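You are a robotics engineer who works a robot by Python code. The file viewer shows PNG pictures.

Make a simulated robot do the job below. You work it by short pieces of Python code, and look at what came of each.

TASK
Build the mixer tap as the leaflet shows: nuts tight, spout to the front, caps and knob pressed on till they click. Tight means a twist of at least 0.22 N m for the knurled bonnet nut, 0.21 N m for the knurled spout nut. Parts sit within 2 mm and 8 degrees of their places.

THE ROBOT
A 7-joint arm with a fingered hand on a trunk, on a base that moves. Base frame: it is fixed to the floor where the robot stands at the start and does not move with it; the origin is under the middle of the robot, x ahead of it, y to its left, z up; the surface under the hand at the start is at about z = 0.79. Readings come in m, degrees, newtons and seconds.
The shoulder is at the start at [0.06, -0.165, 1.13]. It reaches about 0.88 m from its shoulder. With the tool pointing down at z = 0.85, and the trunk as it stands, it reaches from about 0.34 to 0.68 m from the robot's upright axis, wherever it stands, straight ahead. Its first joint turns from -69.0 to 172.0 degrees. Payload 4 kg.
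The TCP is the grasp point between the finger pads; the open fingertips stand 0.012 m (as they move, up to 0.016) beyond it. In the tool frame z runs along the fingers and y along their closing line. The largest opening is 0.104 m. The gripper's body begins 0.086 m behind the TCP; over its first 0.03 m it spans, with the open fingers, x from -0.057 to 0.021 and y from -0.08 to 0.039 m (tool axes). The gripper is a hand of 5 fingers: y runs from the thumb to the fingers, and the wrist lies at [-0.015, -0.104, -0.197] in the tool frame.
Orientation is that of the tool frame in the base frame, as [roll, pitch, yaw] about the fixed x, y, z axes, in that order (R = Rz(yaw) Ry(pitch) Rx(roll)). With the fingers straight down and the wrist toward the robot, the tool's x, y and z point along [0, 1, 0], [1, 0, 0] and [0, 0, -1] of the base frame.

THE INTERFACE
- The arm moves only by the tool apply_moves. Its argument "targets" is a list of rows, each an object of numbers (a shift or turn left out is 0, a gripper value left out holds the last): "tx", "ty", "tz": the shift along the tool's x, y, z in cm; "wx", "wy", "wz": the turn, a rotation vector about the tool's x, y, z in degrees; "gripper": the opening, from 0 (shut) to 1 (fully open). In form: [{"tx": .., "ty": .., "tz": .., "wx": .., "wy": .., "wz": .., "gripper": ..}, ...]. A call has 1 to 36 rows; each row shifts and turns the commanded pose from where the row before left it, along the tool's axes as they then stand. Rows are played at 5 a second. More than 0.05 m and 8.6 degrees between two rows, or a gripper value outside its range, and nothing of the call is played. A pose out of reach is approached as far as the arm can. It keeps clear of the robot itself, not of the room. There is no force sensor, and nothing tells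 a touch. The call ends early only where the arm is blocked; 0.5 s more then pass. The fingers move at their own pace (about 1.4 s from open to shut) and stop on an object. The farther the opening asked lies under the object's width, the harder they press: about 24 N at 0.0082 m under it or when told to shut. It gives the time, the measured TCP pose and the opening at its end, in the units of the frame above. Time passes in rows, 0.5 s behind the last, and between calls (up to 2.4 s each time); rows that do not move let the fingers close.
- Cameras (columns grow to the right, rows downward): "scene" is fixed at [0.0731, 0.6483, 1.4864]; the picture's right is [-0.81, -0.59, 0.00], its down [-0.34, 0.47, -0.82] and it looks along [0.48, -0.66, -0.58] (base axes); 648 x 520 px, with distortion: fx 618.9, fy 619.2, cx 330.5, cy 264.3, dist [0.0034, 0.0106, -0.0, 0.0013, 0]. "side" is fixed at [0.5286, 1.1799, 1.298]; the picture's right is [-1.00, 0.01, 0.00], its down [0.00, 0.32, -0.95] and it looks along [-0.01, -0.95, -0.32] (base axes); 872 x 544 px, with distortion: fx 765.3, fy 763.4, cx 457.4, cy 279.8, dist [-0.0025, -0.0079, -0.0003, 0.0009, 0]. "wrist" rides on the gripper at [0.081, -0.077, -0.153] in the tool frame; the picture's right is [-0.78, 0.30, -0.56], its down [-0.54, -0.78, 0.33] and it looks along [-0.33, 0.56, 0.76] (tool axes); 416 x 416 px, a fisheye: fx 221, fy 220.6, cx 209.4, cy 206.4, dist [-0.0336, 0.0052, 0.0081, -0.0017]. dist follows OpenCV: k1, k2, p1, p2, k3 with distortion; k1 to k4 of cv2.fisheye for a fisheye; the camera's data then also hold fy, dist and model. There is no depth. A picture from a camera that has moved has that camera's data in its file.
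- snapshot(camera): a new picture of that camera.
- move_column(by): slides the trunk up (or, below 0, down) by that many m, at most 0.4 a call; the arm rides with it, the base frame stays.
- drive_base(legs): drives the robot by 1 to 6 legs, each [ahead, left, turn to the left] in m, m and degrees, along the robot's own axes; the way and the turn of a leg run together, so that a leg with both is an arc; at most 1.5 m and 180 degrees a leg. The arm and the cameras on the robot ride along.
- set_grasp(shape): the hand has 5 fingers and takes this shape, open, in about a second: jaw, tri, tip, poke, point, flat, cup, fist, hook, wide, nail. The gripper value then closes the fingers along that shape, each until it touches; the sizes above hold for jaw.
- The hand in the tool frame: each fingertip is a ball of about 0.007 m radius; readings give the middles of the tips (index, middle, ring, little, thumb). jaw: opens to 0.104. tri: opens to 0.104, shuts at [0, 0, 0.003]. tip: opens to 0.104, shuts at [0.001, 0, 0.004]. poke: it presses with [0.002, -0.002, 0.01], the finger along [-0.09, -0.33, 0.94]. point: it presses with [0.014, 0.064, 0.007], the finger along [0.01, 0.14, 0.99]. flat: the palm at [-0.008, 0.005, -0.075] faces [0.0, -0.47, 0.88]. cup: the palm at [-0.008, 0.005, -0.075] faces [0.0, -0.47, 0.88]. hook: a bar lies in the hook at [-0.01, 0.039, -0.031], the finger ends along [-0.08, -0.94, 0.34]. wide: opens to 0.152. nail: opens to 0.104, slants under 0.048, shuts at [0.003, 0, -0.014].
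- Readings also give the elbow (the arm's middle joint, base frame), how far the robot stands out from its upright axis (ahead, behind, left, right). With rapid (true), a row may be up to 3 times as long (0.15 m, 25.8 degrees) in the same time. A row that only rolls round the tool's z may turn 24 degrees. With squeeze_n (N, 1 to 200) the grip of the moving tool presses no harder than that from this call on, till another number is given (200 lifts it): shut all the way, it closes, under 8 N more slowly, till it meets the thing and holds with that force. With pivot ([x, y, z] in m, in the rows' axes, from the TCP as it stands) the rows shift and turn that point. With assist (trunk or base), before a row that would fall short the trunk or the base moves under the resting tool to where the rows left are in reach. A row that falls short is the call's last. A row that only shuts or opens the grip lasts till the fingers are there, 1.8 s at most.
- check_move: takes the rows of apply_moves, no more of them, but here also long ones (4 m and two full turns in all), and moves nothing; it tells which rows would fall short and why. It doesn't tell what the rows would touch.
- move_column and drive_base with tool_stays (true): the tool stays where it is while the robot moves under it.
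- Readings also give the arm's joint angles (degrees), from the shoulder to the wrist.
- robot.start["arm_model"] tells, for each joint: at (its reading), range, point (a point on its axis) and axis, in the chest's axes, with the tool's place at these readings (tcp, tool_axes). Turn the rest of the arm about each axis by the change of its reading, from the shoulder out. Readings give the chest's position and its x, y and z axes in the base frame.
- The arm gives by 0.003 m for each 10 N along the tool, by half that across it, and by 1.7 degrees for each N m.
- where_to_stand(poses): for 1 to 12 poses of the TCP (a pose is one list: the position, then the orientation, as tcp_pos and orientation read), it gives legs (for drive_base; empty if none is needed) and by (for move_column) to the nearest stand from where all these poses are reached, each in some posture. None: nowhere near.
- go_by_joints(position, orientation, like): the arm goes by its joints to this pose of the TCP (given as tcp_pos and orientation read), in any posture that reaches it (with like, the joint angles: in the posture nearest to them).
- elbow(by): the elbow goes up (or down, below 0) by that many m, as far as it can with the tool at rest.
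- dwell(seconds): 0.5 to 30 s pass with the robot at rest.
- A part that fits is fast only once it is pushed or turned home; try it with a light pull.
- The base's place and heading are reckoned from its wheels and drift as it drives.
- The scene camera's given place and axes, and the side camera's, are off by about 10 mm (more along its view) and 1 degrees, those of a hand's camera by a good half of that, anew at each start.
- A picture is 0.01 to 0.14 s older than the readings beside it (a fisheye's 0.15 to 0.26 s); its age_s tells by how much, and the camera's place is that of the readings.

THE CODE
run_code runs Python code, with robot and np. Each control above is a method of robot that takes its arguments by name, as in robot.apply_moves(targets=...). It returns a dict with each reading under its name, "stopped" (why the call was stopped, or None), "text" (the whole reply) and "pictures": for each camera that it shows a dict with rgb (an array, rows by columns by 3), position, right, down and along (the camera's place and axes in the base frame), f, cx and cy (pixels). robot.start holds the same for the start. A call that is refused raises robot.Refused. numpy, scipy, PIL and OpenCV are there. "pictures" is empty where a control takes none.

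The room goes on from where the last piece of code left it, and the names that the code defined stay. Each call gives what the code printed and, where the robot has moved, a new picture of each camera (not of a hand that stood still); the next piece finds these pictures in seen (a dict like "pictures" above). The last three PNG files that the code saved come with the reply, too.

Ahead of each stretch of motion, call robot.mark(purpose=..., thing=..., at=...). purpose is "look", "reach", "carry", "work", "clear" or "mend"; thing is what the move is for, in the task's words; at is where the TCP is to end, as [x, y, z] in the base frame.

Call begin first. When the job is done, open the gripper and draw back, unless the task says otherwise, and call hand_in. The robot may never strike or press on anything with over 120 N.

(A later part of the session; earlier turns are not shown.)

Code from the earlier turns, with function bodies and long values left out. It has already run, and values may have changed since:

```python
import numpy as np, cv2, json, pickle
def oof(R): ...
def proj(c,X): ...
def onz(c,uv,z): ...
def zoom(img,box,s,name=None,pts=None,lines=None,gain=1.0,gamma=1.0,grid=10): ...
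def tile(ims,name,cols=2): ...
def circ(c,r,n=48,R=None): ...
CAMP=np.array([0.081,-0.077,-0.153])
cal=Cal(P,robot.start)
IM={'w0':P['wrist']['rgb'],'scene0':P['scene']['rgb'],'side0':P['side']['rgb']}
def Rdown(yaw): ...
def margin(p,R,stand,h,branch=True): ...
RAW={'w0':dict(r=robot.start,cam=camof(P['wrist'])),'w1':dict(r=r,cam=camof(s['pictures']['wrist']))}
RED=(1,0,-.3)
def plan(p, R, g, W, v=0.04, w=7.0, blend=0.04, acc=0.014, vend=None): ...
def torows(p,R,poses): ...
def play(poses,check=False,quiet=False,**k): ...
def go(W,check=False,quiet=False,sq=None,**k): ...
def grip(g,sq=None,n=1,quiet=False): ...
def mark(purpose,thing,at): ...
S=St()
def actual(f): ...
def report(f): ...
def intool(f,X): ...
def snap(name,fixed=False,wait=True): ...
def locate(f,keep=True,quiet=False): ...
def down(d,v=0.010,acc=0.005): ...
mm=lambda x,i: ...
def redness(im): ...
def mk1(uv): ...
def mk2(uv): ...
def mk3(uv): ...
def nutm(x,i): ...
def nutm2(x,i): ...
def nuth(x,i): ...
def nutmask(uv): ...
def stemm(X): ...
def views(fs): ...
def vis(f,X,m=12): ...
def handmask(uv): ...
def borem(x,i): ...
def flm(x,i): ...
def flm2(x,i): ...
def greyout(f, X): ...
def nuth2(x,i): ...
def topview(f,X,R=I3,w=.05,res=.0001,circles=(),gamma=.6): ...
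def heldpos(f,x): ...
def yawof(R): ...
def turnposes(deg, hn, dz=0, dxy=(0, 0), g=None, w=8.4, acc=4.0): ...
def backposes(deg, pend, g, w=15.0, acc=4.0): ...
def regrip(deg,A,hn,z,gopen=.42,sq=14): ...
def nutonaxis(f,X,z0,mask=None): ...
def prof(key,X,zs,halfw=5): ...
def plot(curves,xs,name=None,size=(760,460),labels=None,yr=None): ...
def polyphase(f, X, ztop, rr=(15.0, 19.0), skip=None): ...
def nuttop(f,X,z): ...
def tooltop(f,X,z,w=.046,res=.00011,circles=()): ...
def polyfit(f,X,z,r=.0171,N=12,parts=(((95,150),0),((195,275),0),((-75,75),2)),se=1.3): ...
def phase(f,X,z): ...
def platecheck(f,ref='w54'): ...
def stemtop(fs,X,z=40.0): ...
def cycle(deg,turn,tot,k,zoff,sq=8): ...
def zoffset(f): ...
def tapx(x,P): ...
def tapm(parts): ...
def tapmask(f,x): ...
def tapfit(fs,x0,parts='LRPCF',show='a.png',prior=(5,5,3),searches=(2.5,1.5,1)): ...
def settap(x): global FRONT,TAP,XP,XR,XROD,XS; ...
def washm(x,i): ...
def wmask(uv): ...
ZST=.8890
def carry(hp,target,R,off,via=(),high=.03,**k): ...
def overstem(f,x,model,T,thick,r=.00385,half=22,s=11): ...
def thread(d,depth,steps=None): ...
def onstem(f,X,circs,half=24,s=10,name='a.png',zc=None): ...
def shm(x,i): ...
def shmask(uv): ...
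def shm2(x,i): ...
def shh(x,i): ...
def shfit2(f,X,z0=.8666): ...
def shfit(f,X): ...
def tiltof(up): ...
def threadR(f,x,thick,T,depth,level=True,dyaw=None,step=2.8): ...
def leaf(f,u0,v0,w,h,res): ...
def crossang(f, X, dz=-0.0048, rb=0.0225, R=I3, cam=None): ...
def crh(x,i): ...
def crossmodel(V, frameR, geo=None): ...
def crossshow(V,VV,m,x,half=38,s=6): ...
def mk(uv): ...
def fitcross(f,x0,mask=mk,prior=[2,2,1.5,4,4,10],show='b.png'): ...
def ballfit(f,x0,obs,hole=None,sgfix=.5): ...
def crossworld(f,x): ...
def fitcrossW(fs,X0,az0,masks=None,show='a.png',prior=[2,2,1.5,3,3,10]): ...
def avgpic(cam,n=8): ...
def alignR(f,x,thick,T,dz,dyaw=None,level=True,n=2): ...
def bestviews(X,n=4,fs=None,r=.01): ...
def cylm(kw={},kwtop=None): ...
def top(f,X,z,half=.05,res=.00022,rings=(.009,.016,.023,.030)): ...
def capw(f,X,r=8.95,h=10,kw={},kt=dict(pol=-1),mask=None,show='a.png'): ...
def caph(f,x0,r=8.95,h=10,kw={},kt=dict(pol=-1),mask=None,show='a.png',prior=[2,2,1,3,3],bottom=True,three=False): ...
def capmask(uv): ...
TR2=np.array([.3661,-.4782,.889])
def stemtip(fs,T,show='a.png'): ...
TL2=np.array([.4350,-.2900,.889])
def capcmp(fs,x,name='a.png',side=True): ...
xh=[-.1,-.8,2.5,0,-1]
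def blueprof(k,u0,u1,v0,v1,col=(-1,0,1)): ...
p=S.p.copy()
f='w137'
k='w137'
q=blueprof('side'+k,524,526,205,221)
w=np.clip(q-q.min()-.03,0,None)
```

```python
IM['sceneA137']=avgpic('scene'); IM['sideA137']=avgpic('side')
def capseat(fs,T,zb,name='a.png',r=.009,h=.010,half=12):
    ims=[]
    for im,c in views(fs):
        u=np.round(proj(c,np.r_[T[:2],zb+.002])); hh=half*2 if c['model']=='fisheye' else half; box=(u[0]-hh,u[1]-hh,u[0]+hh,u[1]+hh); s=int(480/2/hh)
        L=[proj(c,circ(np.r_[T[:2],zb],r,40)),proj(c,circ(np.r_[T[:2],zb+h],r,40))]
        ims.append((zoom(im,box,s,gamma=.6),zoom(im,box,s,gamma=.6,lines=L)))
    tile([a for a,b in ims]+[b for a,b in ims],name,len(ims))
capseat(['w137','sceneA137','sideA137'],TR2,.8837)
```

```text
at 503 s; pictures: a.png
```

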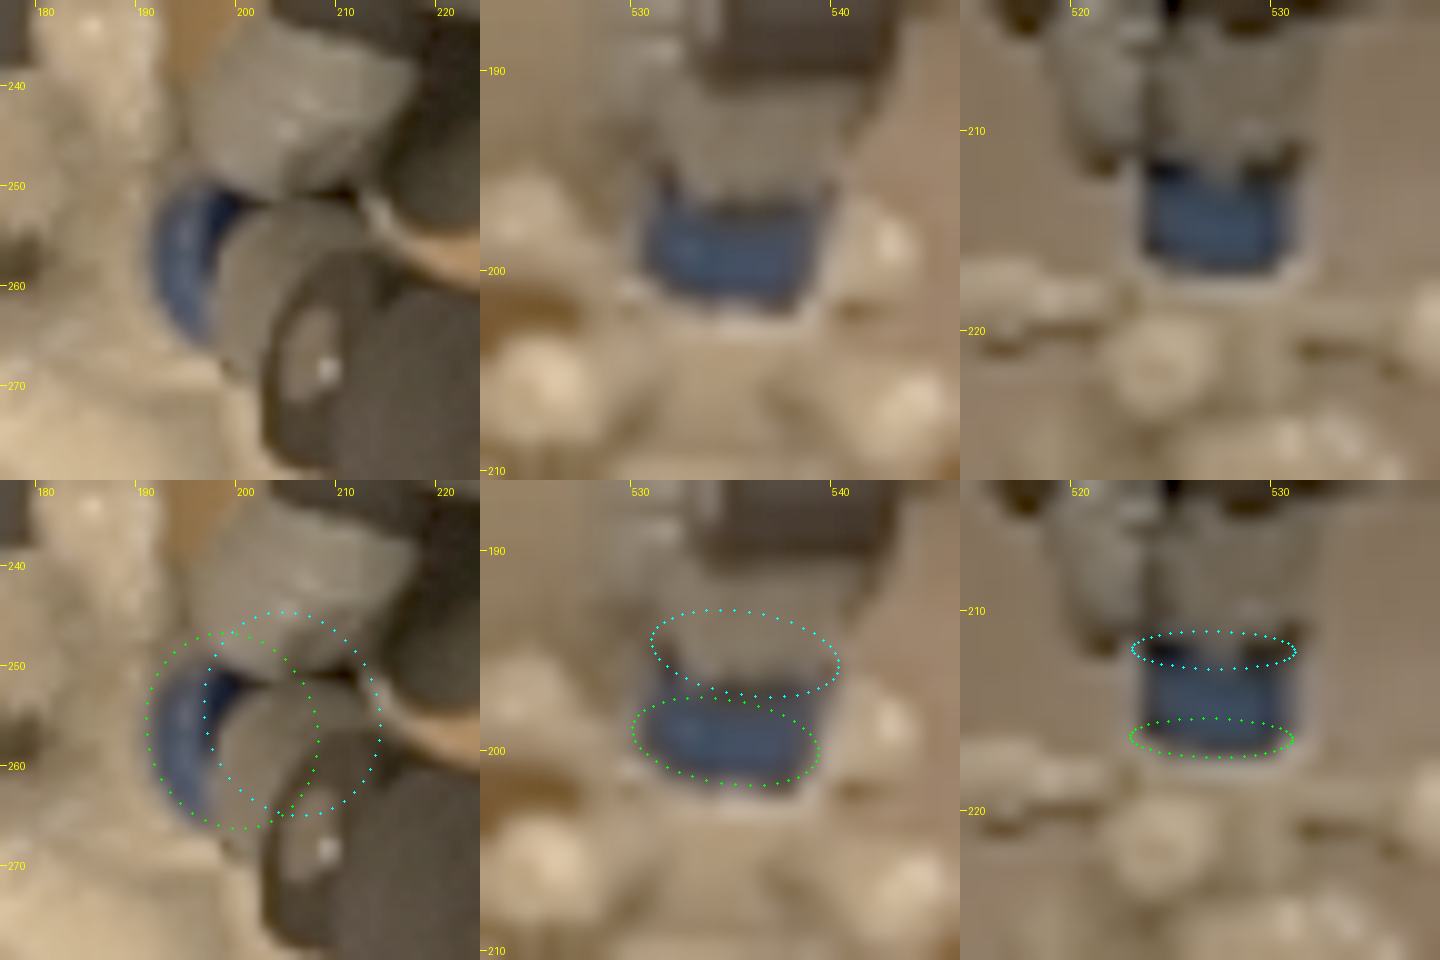

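```python
cs=cal.cam('scene')
for uv in [(67,337),(120,314),(175,291)]: print(onz(cs,np.array(uv,float),.79))
c=cal.cam('w117')
for uv in [(165,81),(200,113),(240,150),(265,172)]: print(onz(c,np.array(uv,float),.79))
for k in ('w77','w78'): pa,Ra=actual(k); print(k,pa,oof(Ra),RAW[k]['cmd'][2])
XC=cal.pts['redcap'].copy(); Rn=Rdown(80)
for q in [(0,.05,-.06),(.024,.045,-.09),(-.05,.045,-.09),CAMP]: print(XC+Rn@np.array(q))
for y in (76,80,85,90): print(y,margin(XC+[0,0,.002],Rdown(y),(0.0167,0.164,0),1.128))
```

```text
[0.8748 0.2726 0.79  ]
[0.8519 0.1813 0.79  ]
[0.8237 0.0785 0.79  ]
[0.8743 0.2699 0.79  ]
[0.8554 0.2087 0.79  ]
[0.8397 0.1409 0.79  ]
[0.8343 0.0947 0.79  ]
w77 [0.7562 0.2117 0.8434] [-179.9456    0.1851   79.9932] 0.44
w78 [0.7549 0.2118 0.8068] [-179.8113    0.1546   80.0141] 0
[0.8107 0.2583 0.8641]
[0.81   0.2828 0.8941]
[0.7971 0.2099 0.8941]
[0.6997 0.3601 0.9571]
76 (np.float64(7.661589651790223), array([  78.1632,  -15.3384,  -92.0147,   19.7237, -127.4356,   58.2828, -118.1287]))
80 (np.float64(10.46349834937432), array([  77.3284,  -12.5365,  -87.9764,   24.34  , -130.8135,   57.9835, -121.0316]))
85 (np.float64(13.033841450762424), array([  77.3809,   -9.9662,  -88.4369,   28.1066, -129.0146,   56.1605, -124.9223]))
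90 (np.float64(15.014013901055634), array([  77.4298,   -7.986 ,  -88.6704,   30.5934, -126.8269,   54.0542, -129.6751]))
at 503 s; pictures: none, as the robot has not moved
```

```python
mark('clear','blue cap',[.368,-.472,.93])
play([(S.p+[0,0,.004],S.R,.08),(S.p+[0,0,.013],S.R,.2),(S.p+[0,.002,.022],S.R,.27)],squeeze_n=8)
snap('w138',True); f='w138'; locate(f); report(f)
xw=fitcrossW([f,'scene'+f,'side'+f],np.r_[TR2[:2],.8836],70,prior=[1,1,.5,1,1,10])
capseat([f,'scene'+f,'side'+f],TR2,.8837,'b.png')
```

```text
3 rows t 504.5 tcp [0.3674, -0.4758, 0.9275] [-179.9, 0.0, 25.1] err [ 2.3 -1.9 13.4] [0.1 0.  0.1] w 0.0277 q [97.6, 107.3, -95.0, 101.4, -124.3, 74.2, -117.1] chest 1.1254 stop None turn [140.0, -40.0] []
w138 cam-derived minus cmd [ 3.04 -1.95 13.63] [0.23 0.06 0.18]  reading minus cmd [ 2.4  -1.98 13.2 ] [0.09 0.04 0.1 ]
w138 marks 79 rms 0.044 dp [-0.01  0.23 -0.12 -0.04  0.05 -0.09]
w138 act [ 0.3678 -0.4757  0.9274] | act-cam [-0.3  0.2 -0.3] [-0.04  0.05 -0.09] | act-read [0.3 0.2 0.1] [ 0.1   0.06 -0.01] | act-cmd [ 2.7 -1.7 13.3] [0.19 0.11 0.09]
cross [ 367.06 -477.13  883.55   -1.8     2.76   69.96] [0.19 0.26 0.28 0.93 0.83 0.33] 0.48
at 505 s; pictures: scene, wrist, side, a.png, b.png
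```

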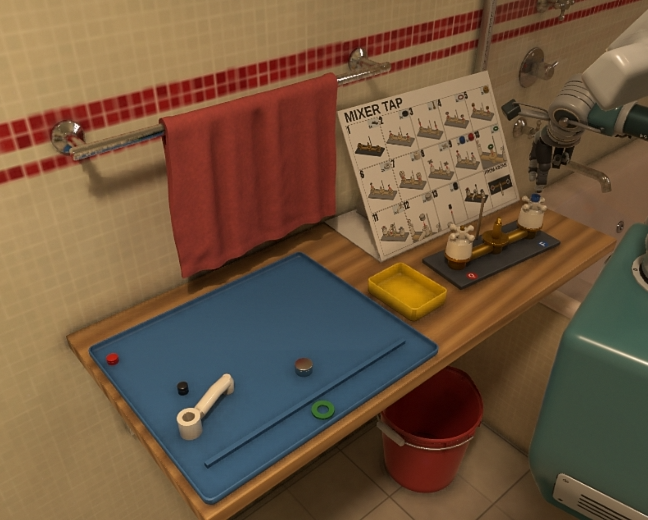

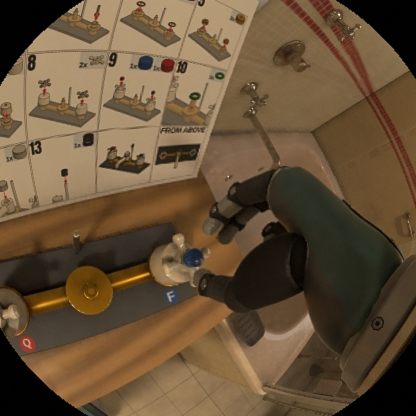

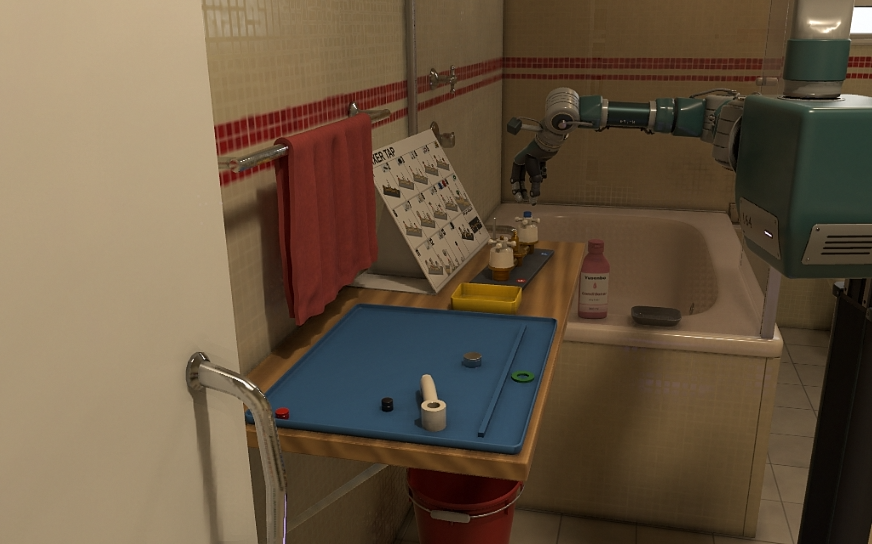

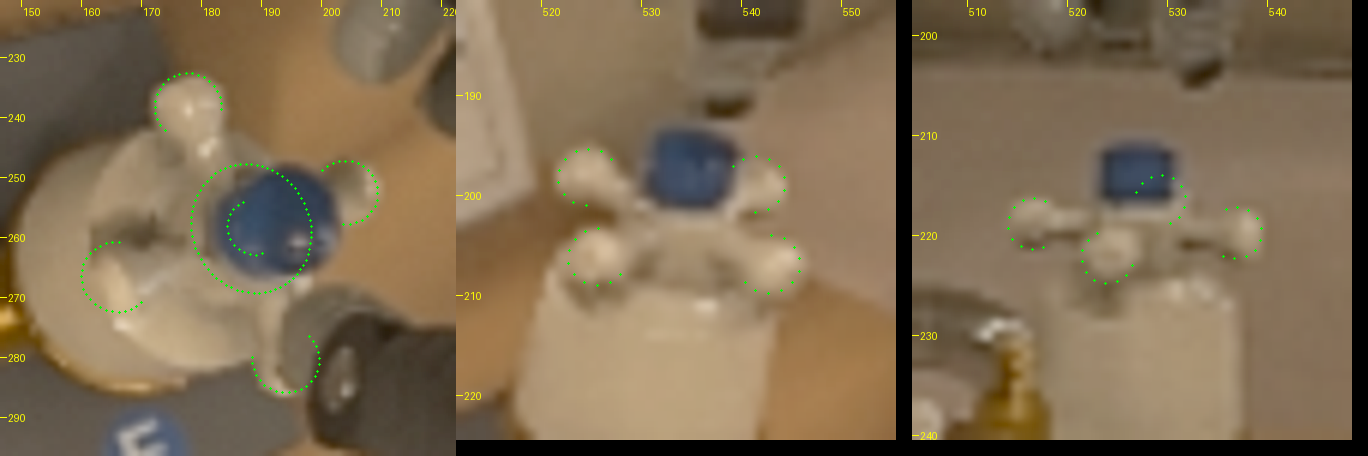

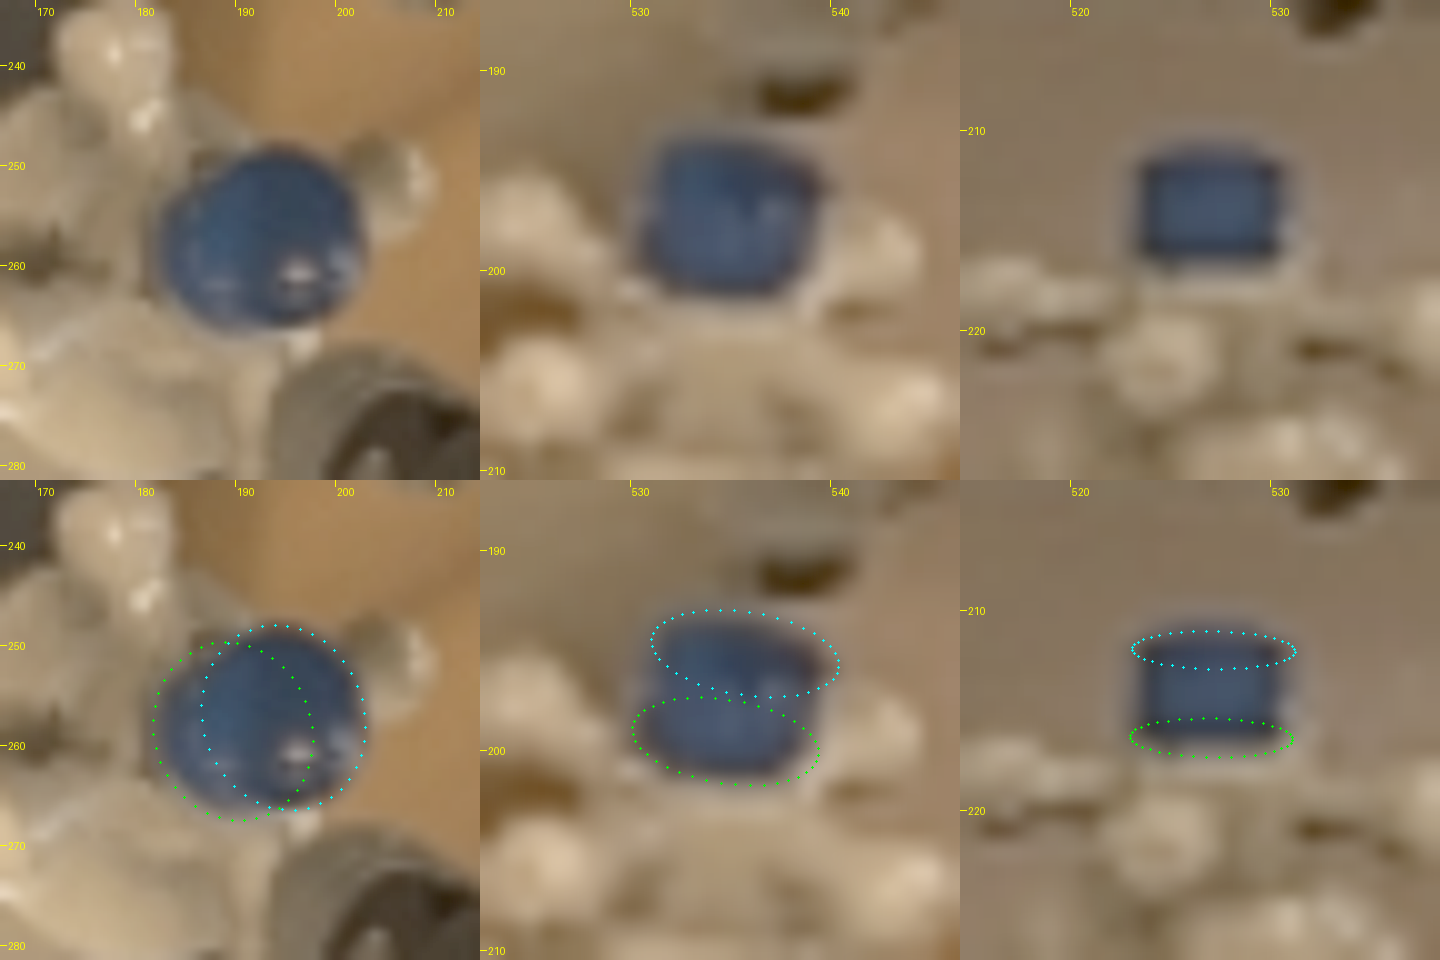

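```python
XC=cal.pts['redcap'].copy(); Rn=Rdown(80); OFFM=np.array([2.8,-2.3,12.7])*1e-3
pg=np.r_[XC[:2],.8052]-Rn@np.array([.2,.0,0])*1e-3
mark('reach','red cap',pg)
ph=pg+[0,0,.02]-OFFM
W=[(np.array([.41,-.30,.94]),Rdown(38),.27),(np.array([.62,.10,.90]),Rdown(72),.27),(ph+[-.012,-.012,.025],Rn,.27),(ph,Rn,.27)]
c=robot.check_move(targets=torows(S.p,S.R,plan(S.p,S.R,S.g,W))); print(c['text'])
if 'every row' in c['text']:
    go(W)
    snap('w139',True); f='w139'; report(f); print(RAW[f]['r']['fingertips'])
    Xw=capw(f,XC,kw=dict(w=RED,pol=-1),kt=dict(w=(1,0,0),pol=-1)); print('vs map',(Xw-XC)*1e3,'in tool',intool(f,Xw)*1e3)
```

```text
every row is in reach
fingertips at the last pose, as now bent (base frame): [[0.784, 0.272, 0.821], [0.781, 0.255, 0.821], [0.75, 0.244, 0.88], [0.748, 0.233, 0.887], [0.74, 0.271, 0.822]]
27 rows t 510.8 tcp [0.7648, 0.2669, 0.826] [-179.9, 0.2, 79.8] err [ 6.2 -2.2 13.5] [-0.2  0.1 -0.2] w 0.029 q [81.5, -11.1, -96.3, 28.3, -122.6, 59.1, -118.4] chest 1.1296 stop None turn [10.0, -40.0] []
w139 cam-derived minus cmd [ 7.4  -1.   12.54] [-0.08  0.18 -0.11]  reading minus cmd [ 5.86 -1.75 13.2 ] [-0.18  0.13 -0.1 ]
w139 act [0.7653 0.2677 0.8254] | act-cam [-0.8 -0.4  0.3] [0. 0. 0.] | act-read [ 0.8  0.4 -0.3] [ 0.1   0.05 -0.01] | act-cmd [ 6.6 -1.4 12.9] [-0.08  0.18 -0.11]
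[[0.009, 0.0215, 0.0041], [-0.0088, 0.0215, 0.0039], [-0.0253, -0.0068, -0.055], [-0.0361, -0.0076, -0.0622], [0.0001, -0.0217, 0.0028]]
cap [761.9  266.36 804.13] [0.15 0.18 0.27] 0.27 [(0, 0, 28, 0.01), (0, 1, 14, 0.81), (0, 2, 24, -0.04), (0, 3, 2, -0.84), (0, 4, 3, -0.18)]
vs map [ 0.4196 -0.5896  0.0275] in tool [-1.8447 -3.0325 21.2543]
at 511 s; pictures: scene, wrist, side, a.png
```

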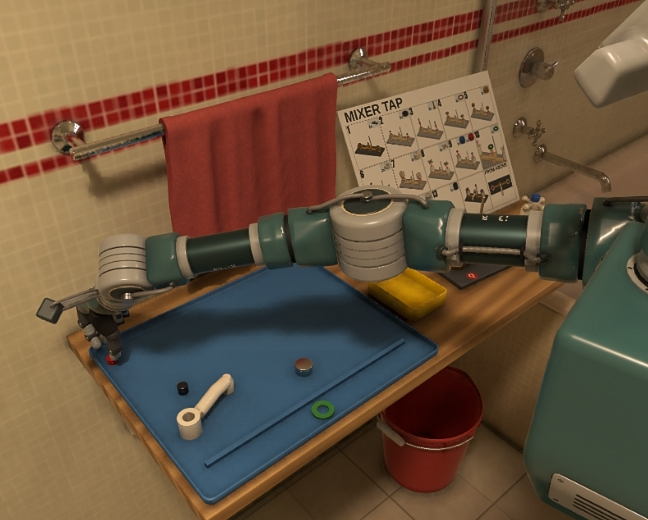

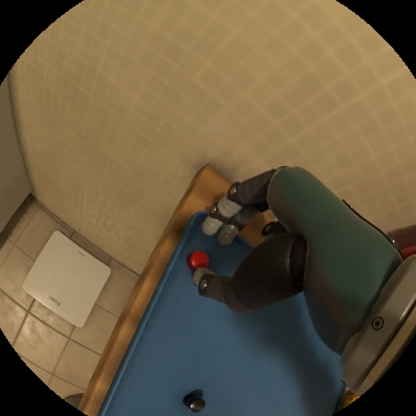

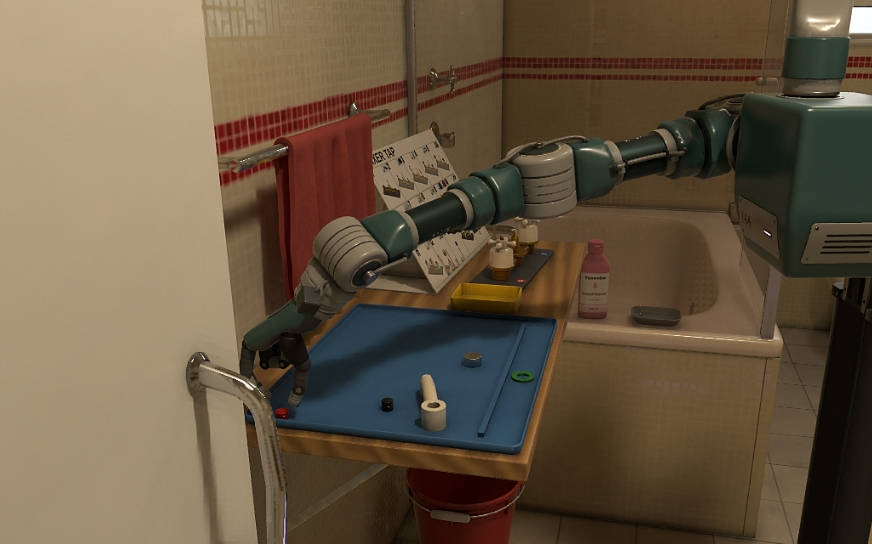

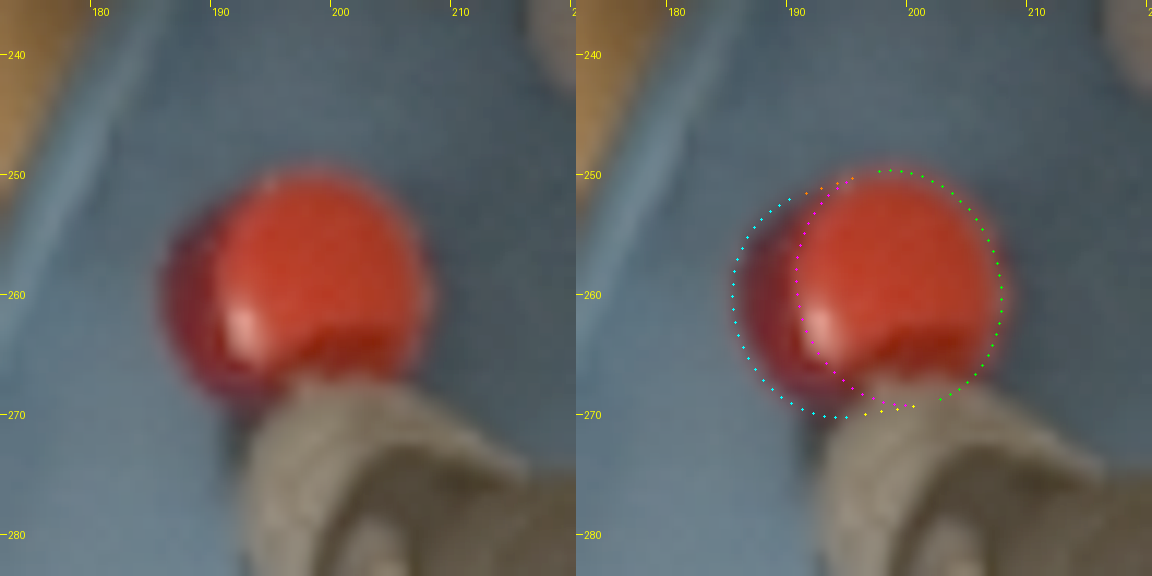

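```python
down([-2.0,-2.5,19.8])
grip(0,sq=8,n=3)
snap('w140',True); f='w140'; print(RAW[f]['r']['fingertips']); report(f)
zt=(actual(f)[0][2]-.8041)*1e3
xc,mc=caph(f,[0,-.7,zt,0,0],mask=capmask,prior=[2,2,.2,.5,.5],kw=dict(w=RED,pol=-1),kt=dict(w=(1,0,0),pol=-1))
```

```text
4 rows t 512.6 tcp [0.7599, 0.2659, 0.8053] [-179.9, 0.2, 79.8] err [ 4.1 -1.6 12.6] [-0.2  0.1 -0.2] w 0.0293 q [79.9, -10.6, -97.3, 29.2, -123.6, 58.0, -116.6] chest 1.1296 stop None turn [10.0, -40.0] []
3 rows t 513.7 tcp [0.7595, 0.267, 0.8075] [-179.8, 0.1, 79.9] err [ 3.7 -0.5 14.8] [-0.1  0.2 -0.1] w 0.0066 q [79.9, -11.0, -97.2, 28.6, -123.3, 57.9, -117.1] chest 1.1278 stop None turn [10.0, -40.0] []
w140 cam-derived minus cmd [ 4.76  1.01 14.43] [-0.15  0.29  0.03]  reading minus cmd [ 3.67 -0.52 14.3 ] [-0.06  0.21 -0.1 ]
[[0.0088, 0.0116, 0.0038], [-0.0079, 0.0085, 0.0038], [-0.025, -0.0069, -0.0585], [-0.0362, -0.0089, -0.0654], [0.0004, -0.015, 0.0028]]
w140 act [0.76   0.2678 0.8071] | act-cam [-0.5 -0.8 -0.1] [0. 0. 0.] | act-read [0.5 0.8 0.1] [-0.08  0.07  0.13] | act-cmd [ 4.2  0.2 14.4] [-0.15  0.29  0.03]
held [ 1.43 -1.03  2.92  0.04 -0.04] [0.19 0.27 0.28 0.66 0.62] 0.27 [(0, 0, 9, 0.17), (0, 1, 14, 0.03), (0, 2, 14, 0.48)]
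at 514 s; pictures: scene, wrist, side, a.png
```

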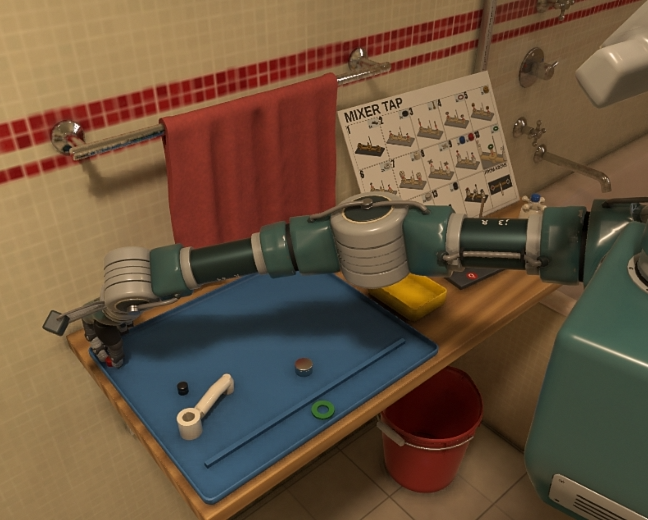

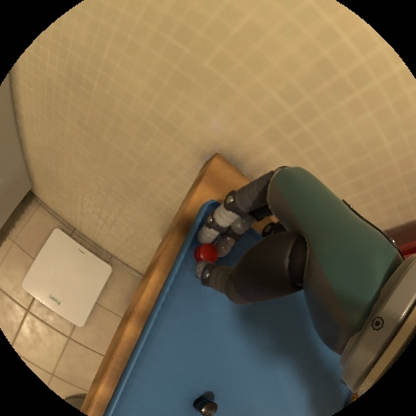

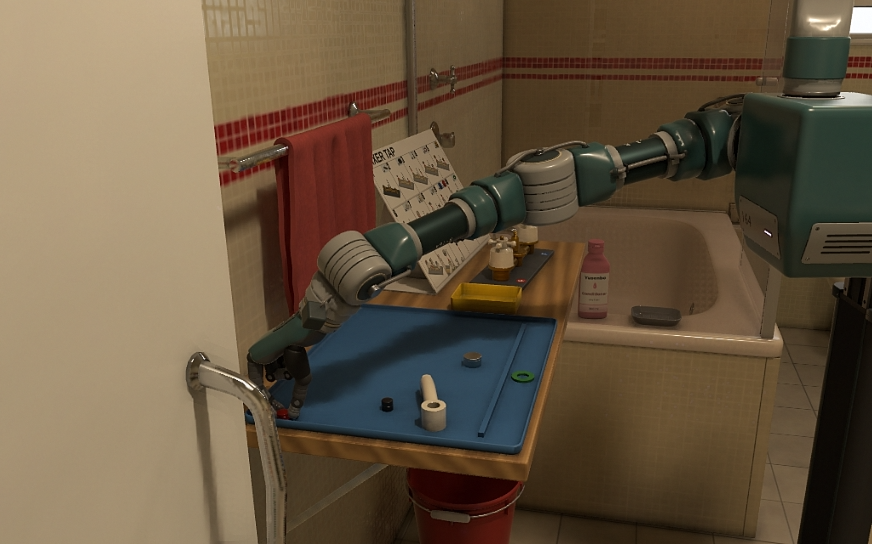

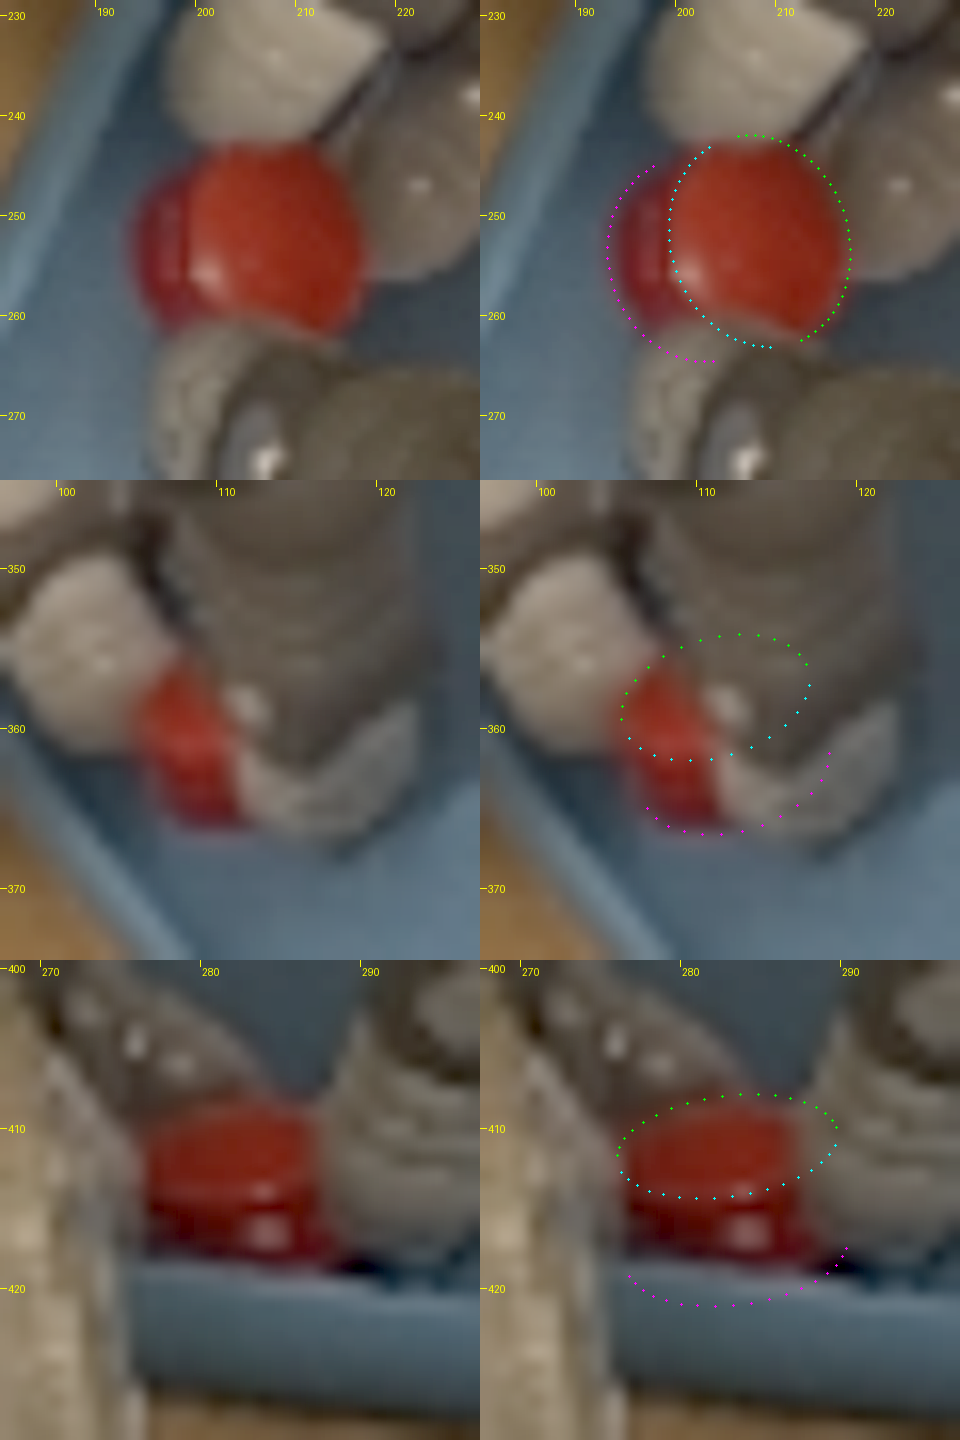

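```python
mark('carry','red cap',[.435,-.29,.906])
play([(S.p+np.array(d)*1e-3,S.R,0) for d in [(0,0,3),(-.5,-.5,9),(-2,-2,17)]])
snap('w141',True); f='w141'; print(RAW[f]['r']['fingertips']); report(f)
RK=dict(kw=dict(w=RED,pol=-1),kt=dict(w=(1,0,0),pol=-1))
xc,mc=caph(f,xc,mask=capmask,prior=[1,1,.7,2,2],three=True,**RK)
```

```text
3 rows t 516.0 tcp [0.7564, 0.2646, 0.821] [-179.9, 0.1, 79.9] err [ 2.6 -0.9 11.3] [-0.1  0.1 -0.1] w 0.0074 q [81.7, -8.2, -97.3, 34.5, -123.6, 60.3, -114.7] chest 1.1289 stop None turn [10.0, -40.0] []
w141 cam-derived minus cmd [ 4.24  0.15 12.15] [-0.04  0.2  -0.01]  reading minus cmd [ 2.37 -1.22 10.8 ] [-0.18  0.13 -0.1 ]
[[0.0088, 0.0116, 0.0038], [-0.0094, 0.0076, 0.0041], [-0.0247, -0.0045, -0.0647], [-0.0369, -0.006, -0.0704], [0.0005, -0.0134, 0.0034]]
w141 act [0.7571 0.265  0.8212] | act-cam [-0.9 -0.7 -0.7] [0. 0. 0.] | act-read [0.9 0.7 0.7] [0.14 0.06 0.09] | act-cmd [ 3.3 -0.5 11.5] [-0.04  0.2  -0.01]
held [ 1.84 -0.17  2.5   0.75  0.23] [0.19 0.2  0.22 1.39 0.99] 0.22 [(0, 0, 8, -0.01), (0, 1, 14, -0.03), (0, 2, 18, 0.02), (1, 0, 7, -0.36), (1, 1, 5, 0.02), (1, 2, 10, -0.09), (2, 0, 13, 0.02), (2, 1, 10, 0.2), (2, 2, 17, -0.0)]
at 517 s; pictures: scene, wrist, side, a.png
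```

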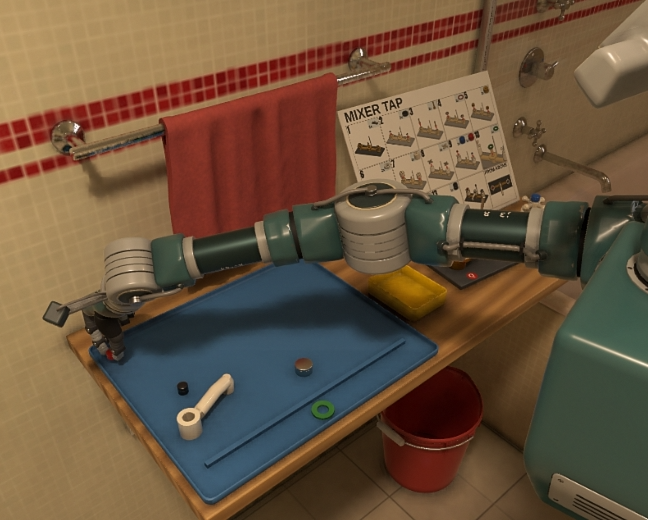

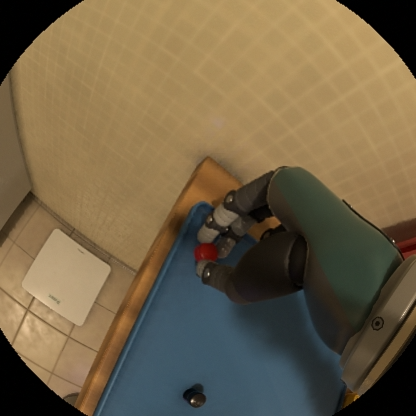

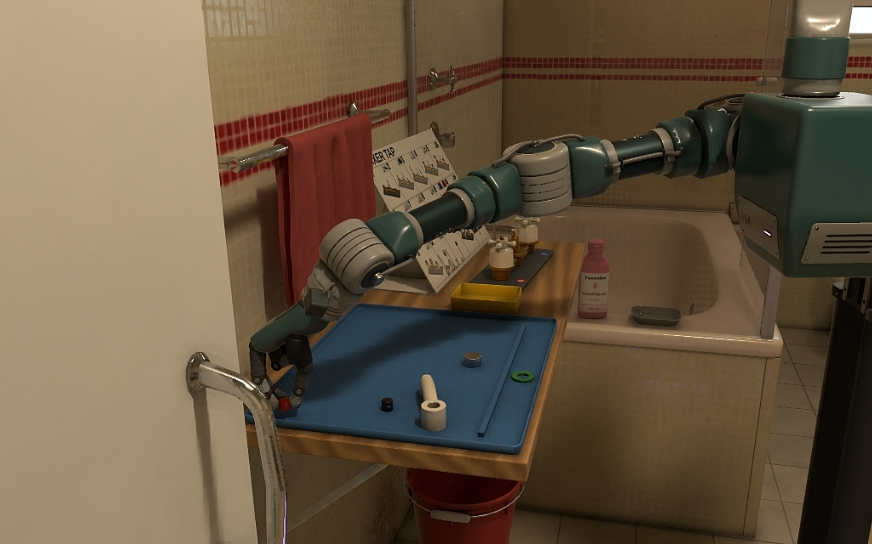

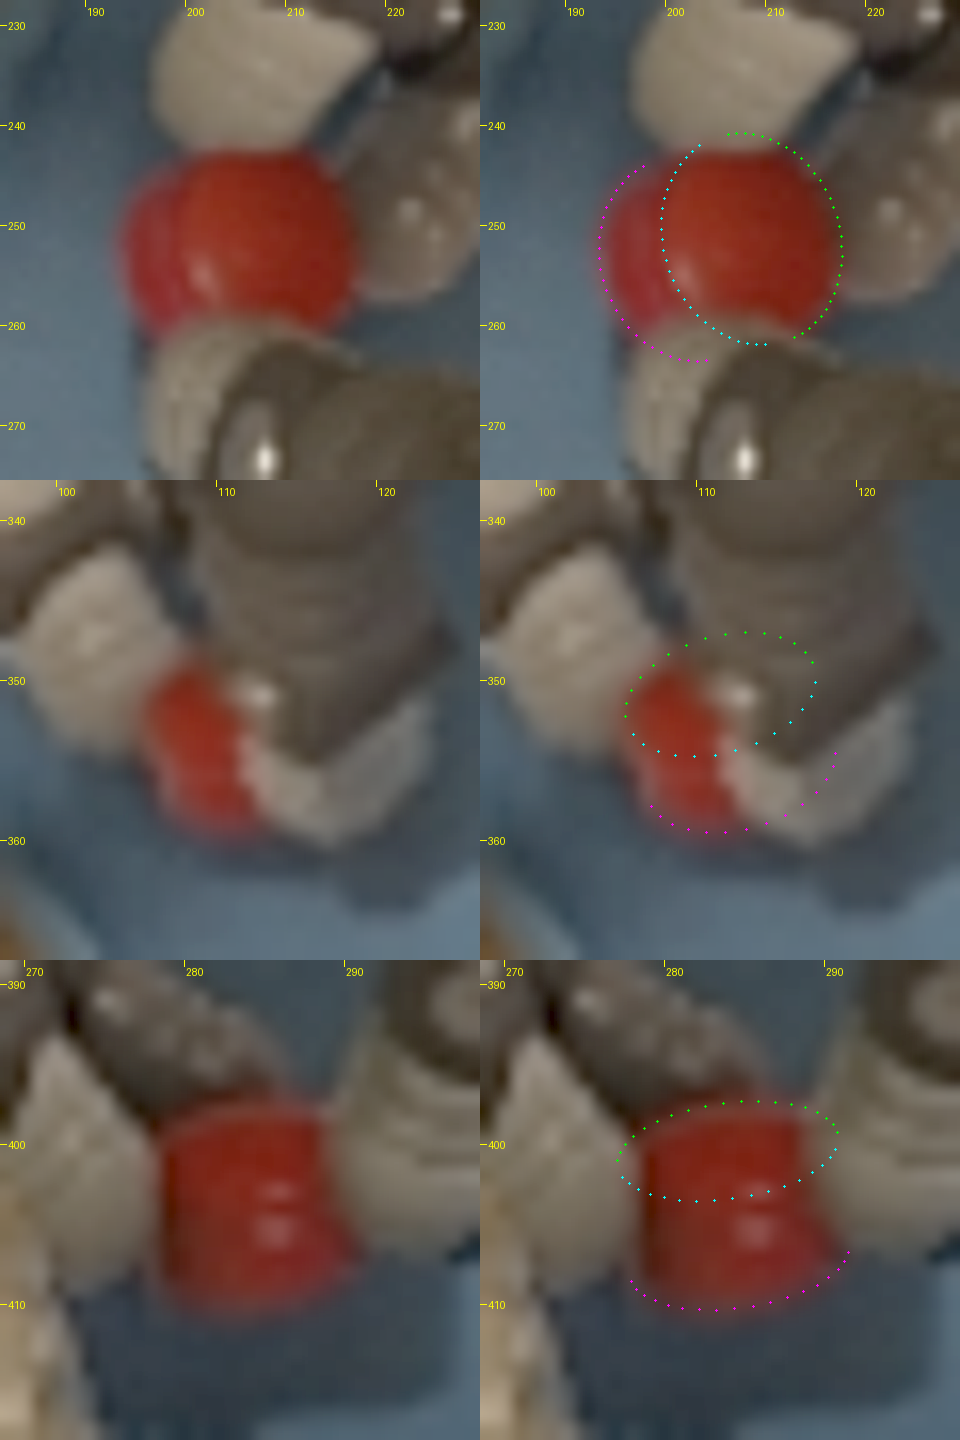

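```python
x141=xc.copy()
hp=np.array([1.8,-.2,12.5]); Rn=Rdown(25); OFFL=np.array([3.0,-1.7,12.7])*1e-3
tgt=np.r_[TL2[:2],ZST+.0045]; p0=S.p.copy()
W=carry(hp,tgt,Rn,OFFL,via=[(p0+[-.03,-.02,.035],),(np.array([.60,.08,.89]),Rdown(70)),(np.array([.46,-.20,.925]),Rdown(35))],high=.024)
c=robot.check_move(targets=torows(S.p,S.R,plan(S.p,S.R,S.g,W))); print(c['text'])
if 'every row' in c['text']:
    go(W)
    snap('w142',True); f='w142'; locate(f); report(f); print(RAW[f]['r']['fingertips'])
    xc,mc=caph(f,x141,mask=capmask,prior=[1,1,.3,1.5,1.5],show='b.png',kw=dict(w=(1,-1,0),pol=-1),kt=dict(w=(1,0,0),pol=0,wt=.3))
    overstem(f,x141,mc,TL2,.010)
```

```text
every row is in reach
fingertips at the last pose, as now bent (base frame): [[0.446, -0.298, 0.902], [0.428, -0.302, 0.902], [0.408, -0.297, 0.971], [0.397, -0.301, 0.977], [0.427, -0.278, 0.903]]
23 rows t 522.2 tcp [0.4314, -0.2905, 0.9067] [179.9, 0.0, 24.8] err [ 0.9 -1.3 13.4] [-0.1 -0.  -0.2] w 0.0074 q [90.5, 91.1, -94.8, 121.1, -129.4, 90.2, -83.8] chest 1.128 stop None turn [280.0, -60.0] []
w142 cam-derived minus cmd [ 3.16 -3.2  13.52] [-0.08  0.12 -0.02]  reading minus cmd [ 0.85 -1.26 13.4 ] [-0.09 -0.04 -0.2 ]
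w142 marks 114 rms 0.053 dp [ 0.5   0.88 -0.44  0.02  0.01 -0.06]
w142 act [ 0.433  -0.2906  0.9063] | act-cam [-0.7  1.9 -0.5] [ 0.02  0.01 -0.06] | act-read [ 1.7 -0.1 -0.4] [0.04 0.17 0.11] | act-cmd [ 2.5 -1.3 13. ] [-0.05  0.12 -0.09]
[[0.0087, 0.0111, 0.0043], [-0.0094, 0.0076, 0.0041], [-0.0252, -0.004, -0.065], [-0.0369, -0.006, -0.0704], [-0.0015, -0.014, 0.0029]]
held [ 1.55 -0.31  2.51  0.68 -0.21] [0.32 0.38 0.39 1.85 2.  ] 0.2 [(0, 0, 1, -0.82), (0, 1, 11, 0.12), (0, 2, 17, -0.02)]
hole bottom - stem top [-0.4894  0.4604  4.8223] axis [ 0.004  -0.0126  0.9999]
at 523 s; pictures: scene, wrist, side, b.png, a.png
```

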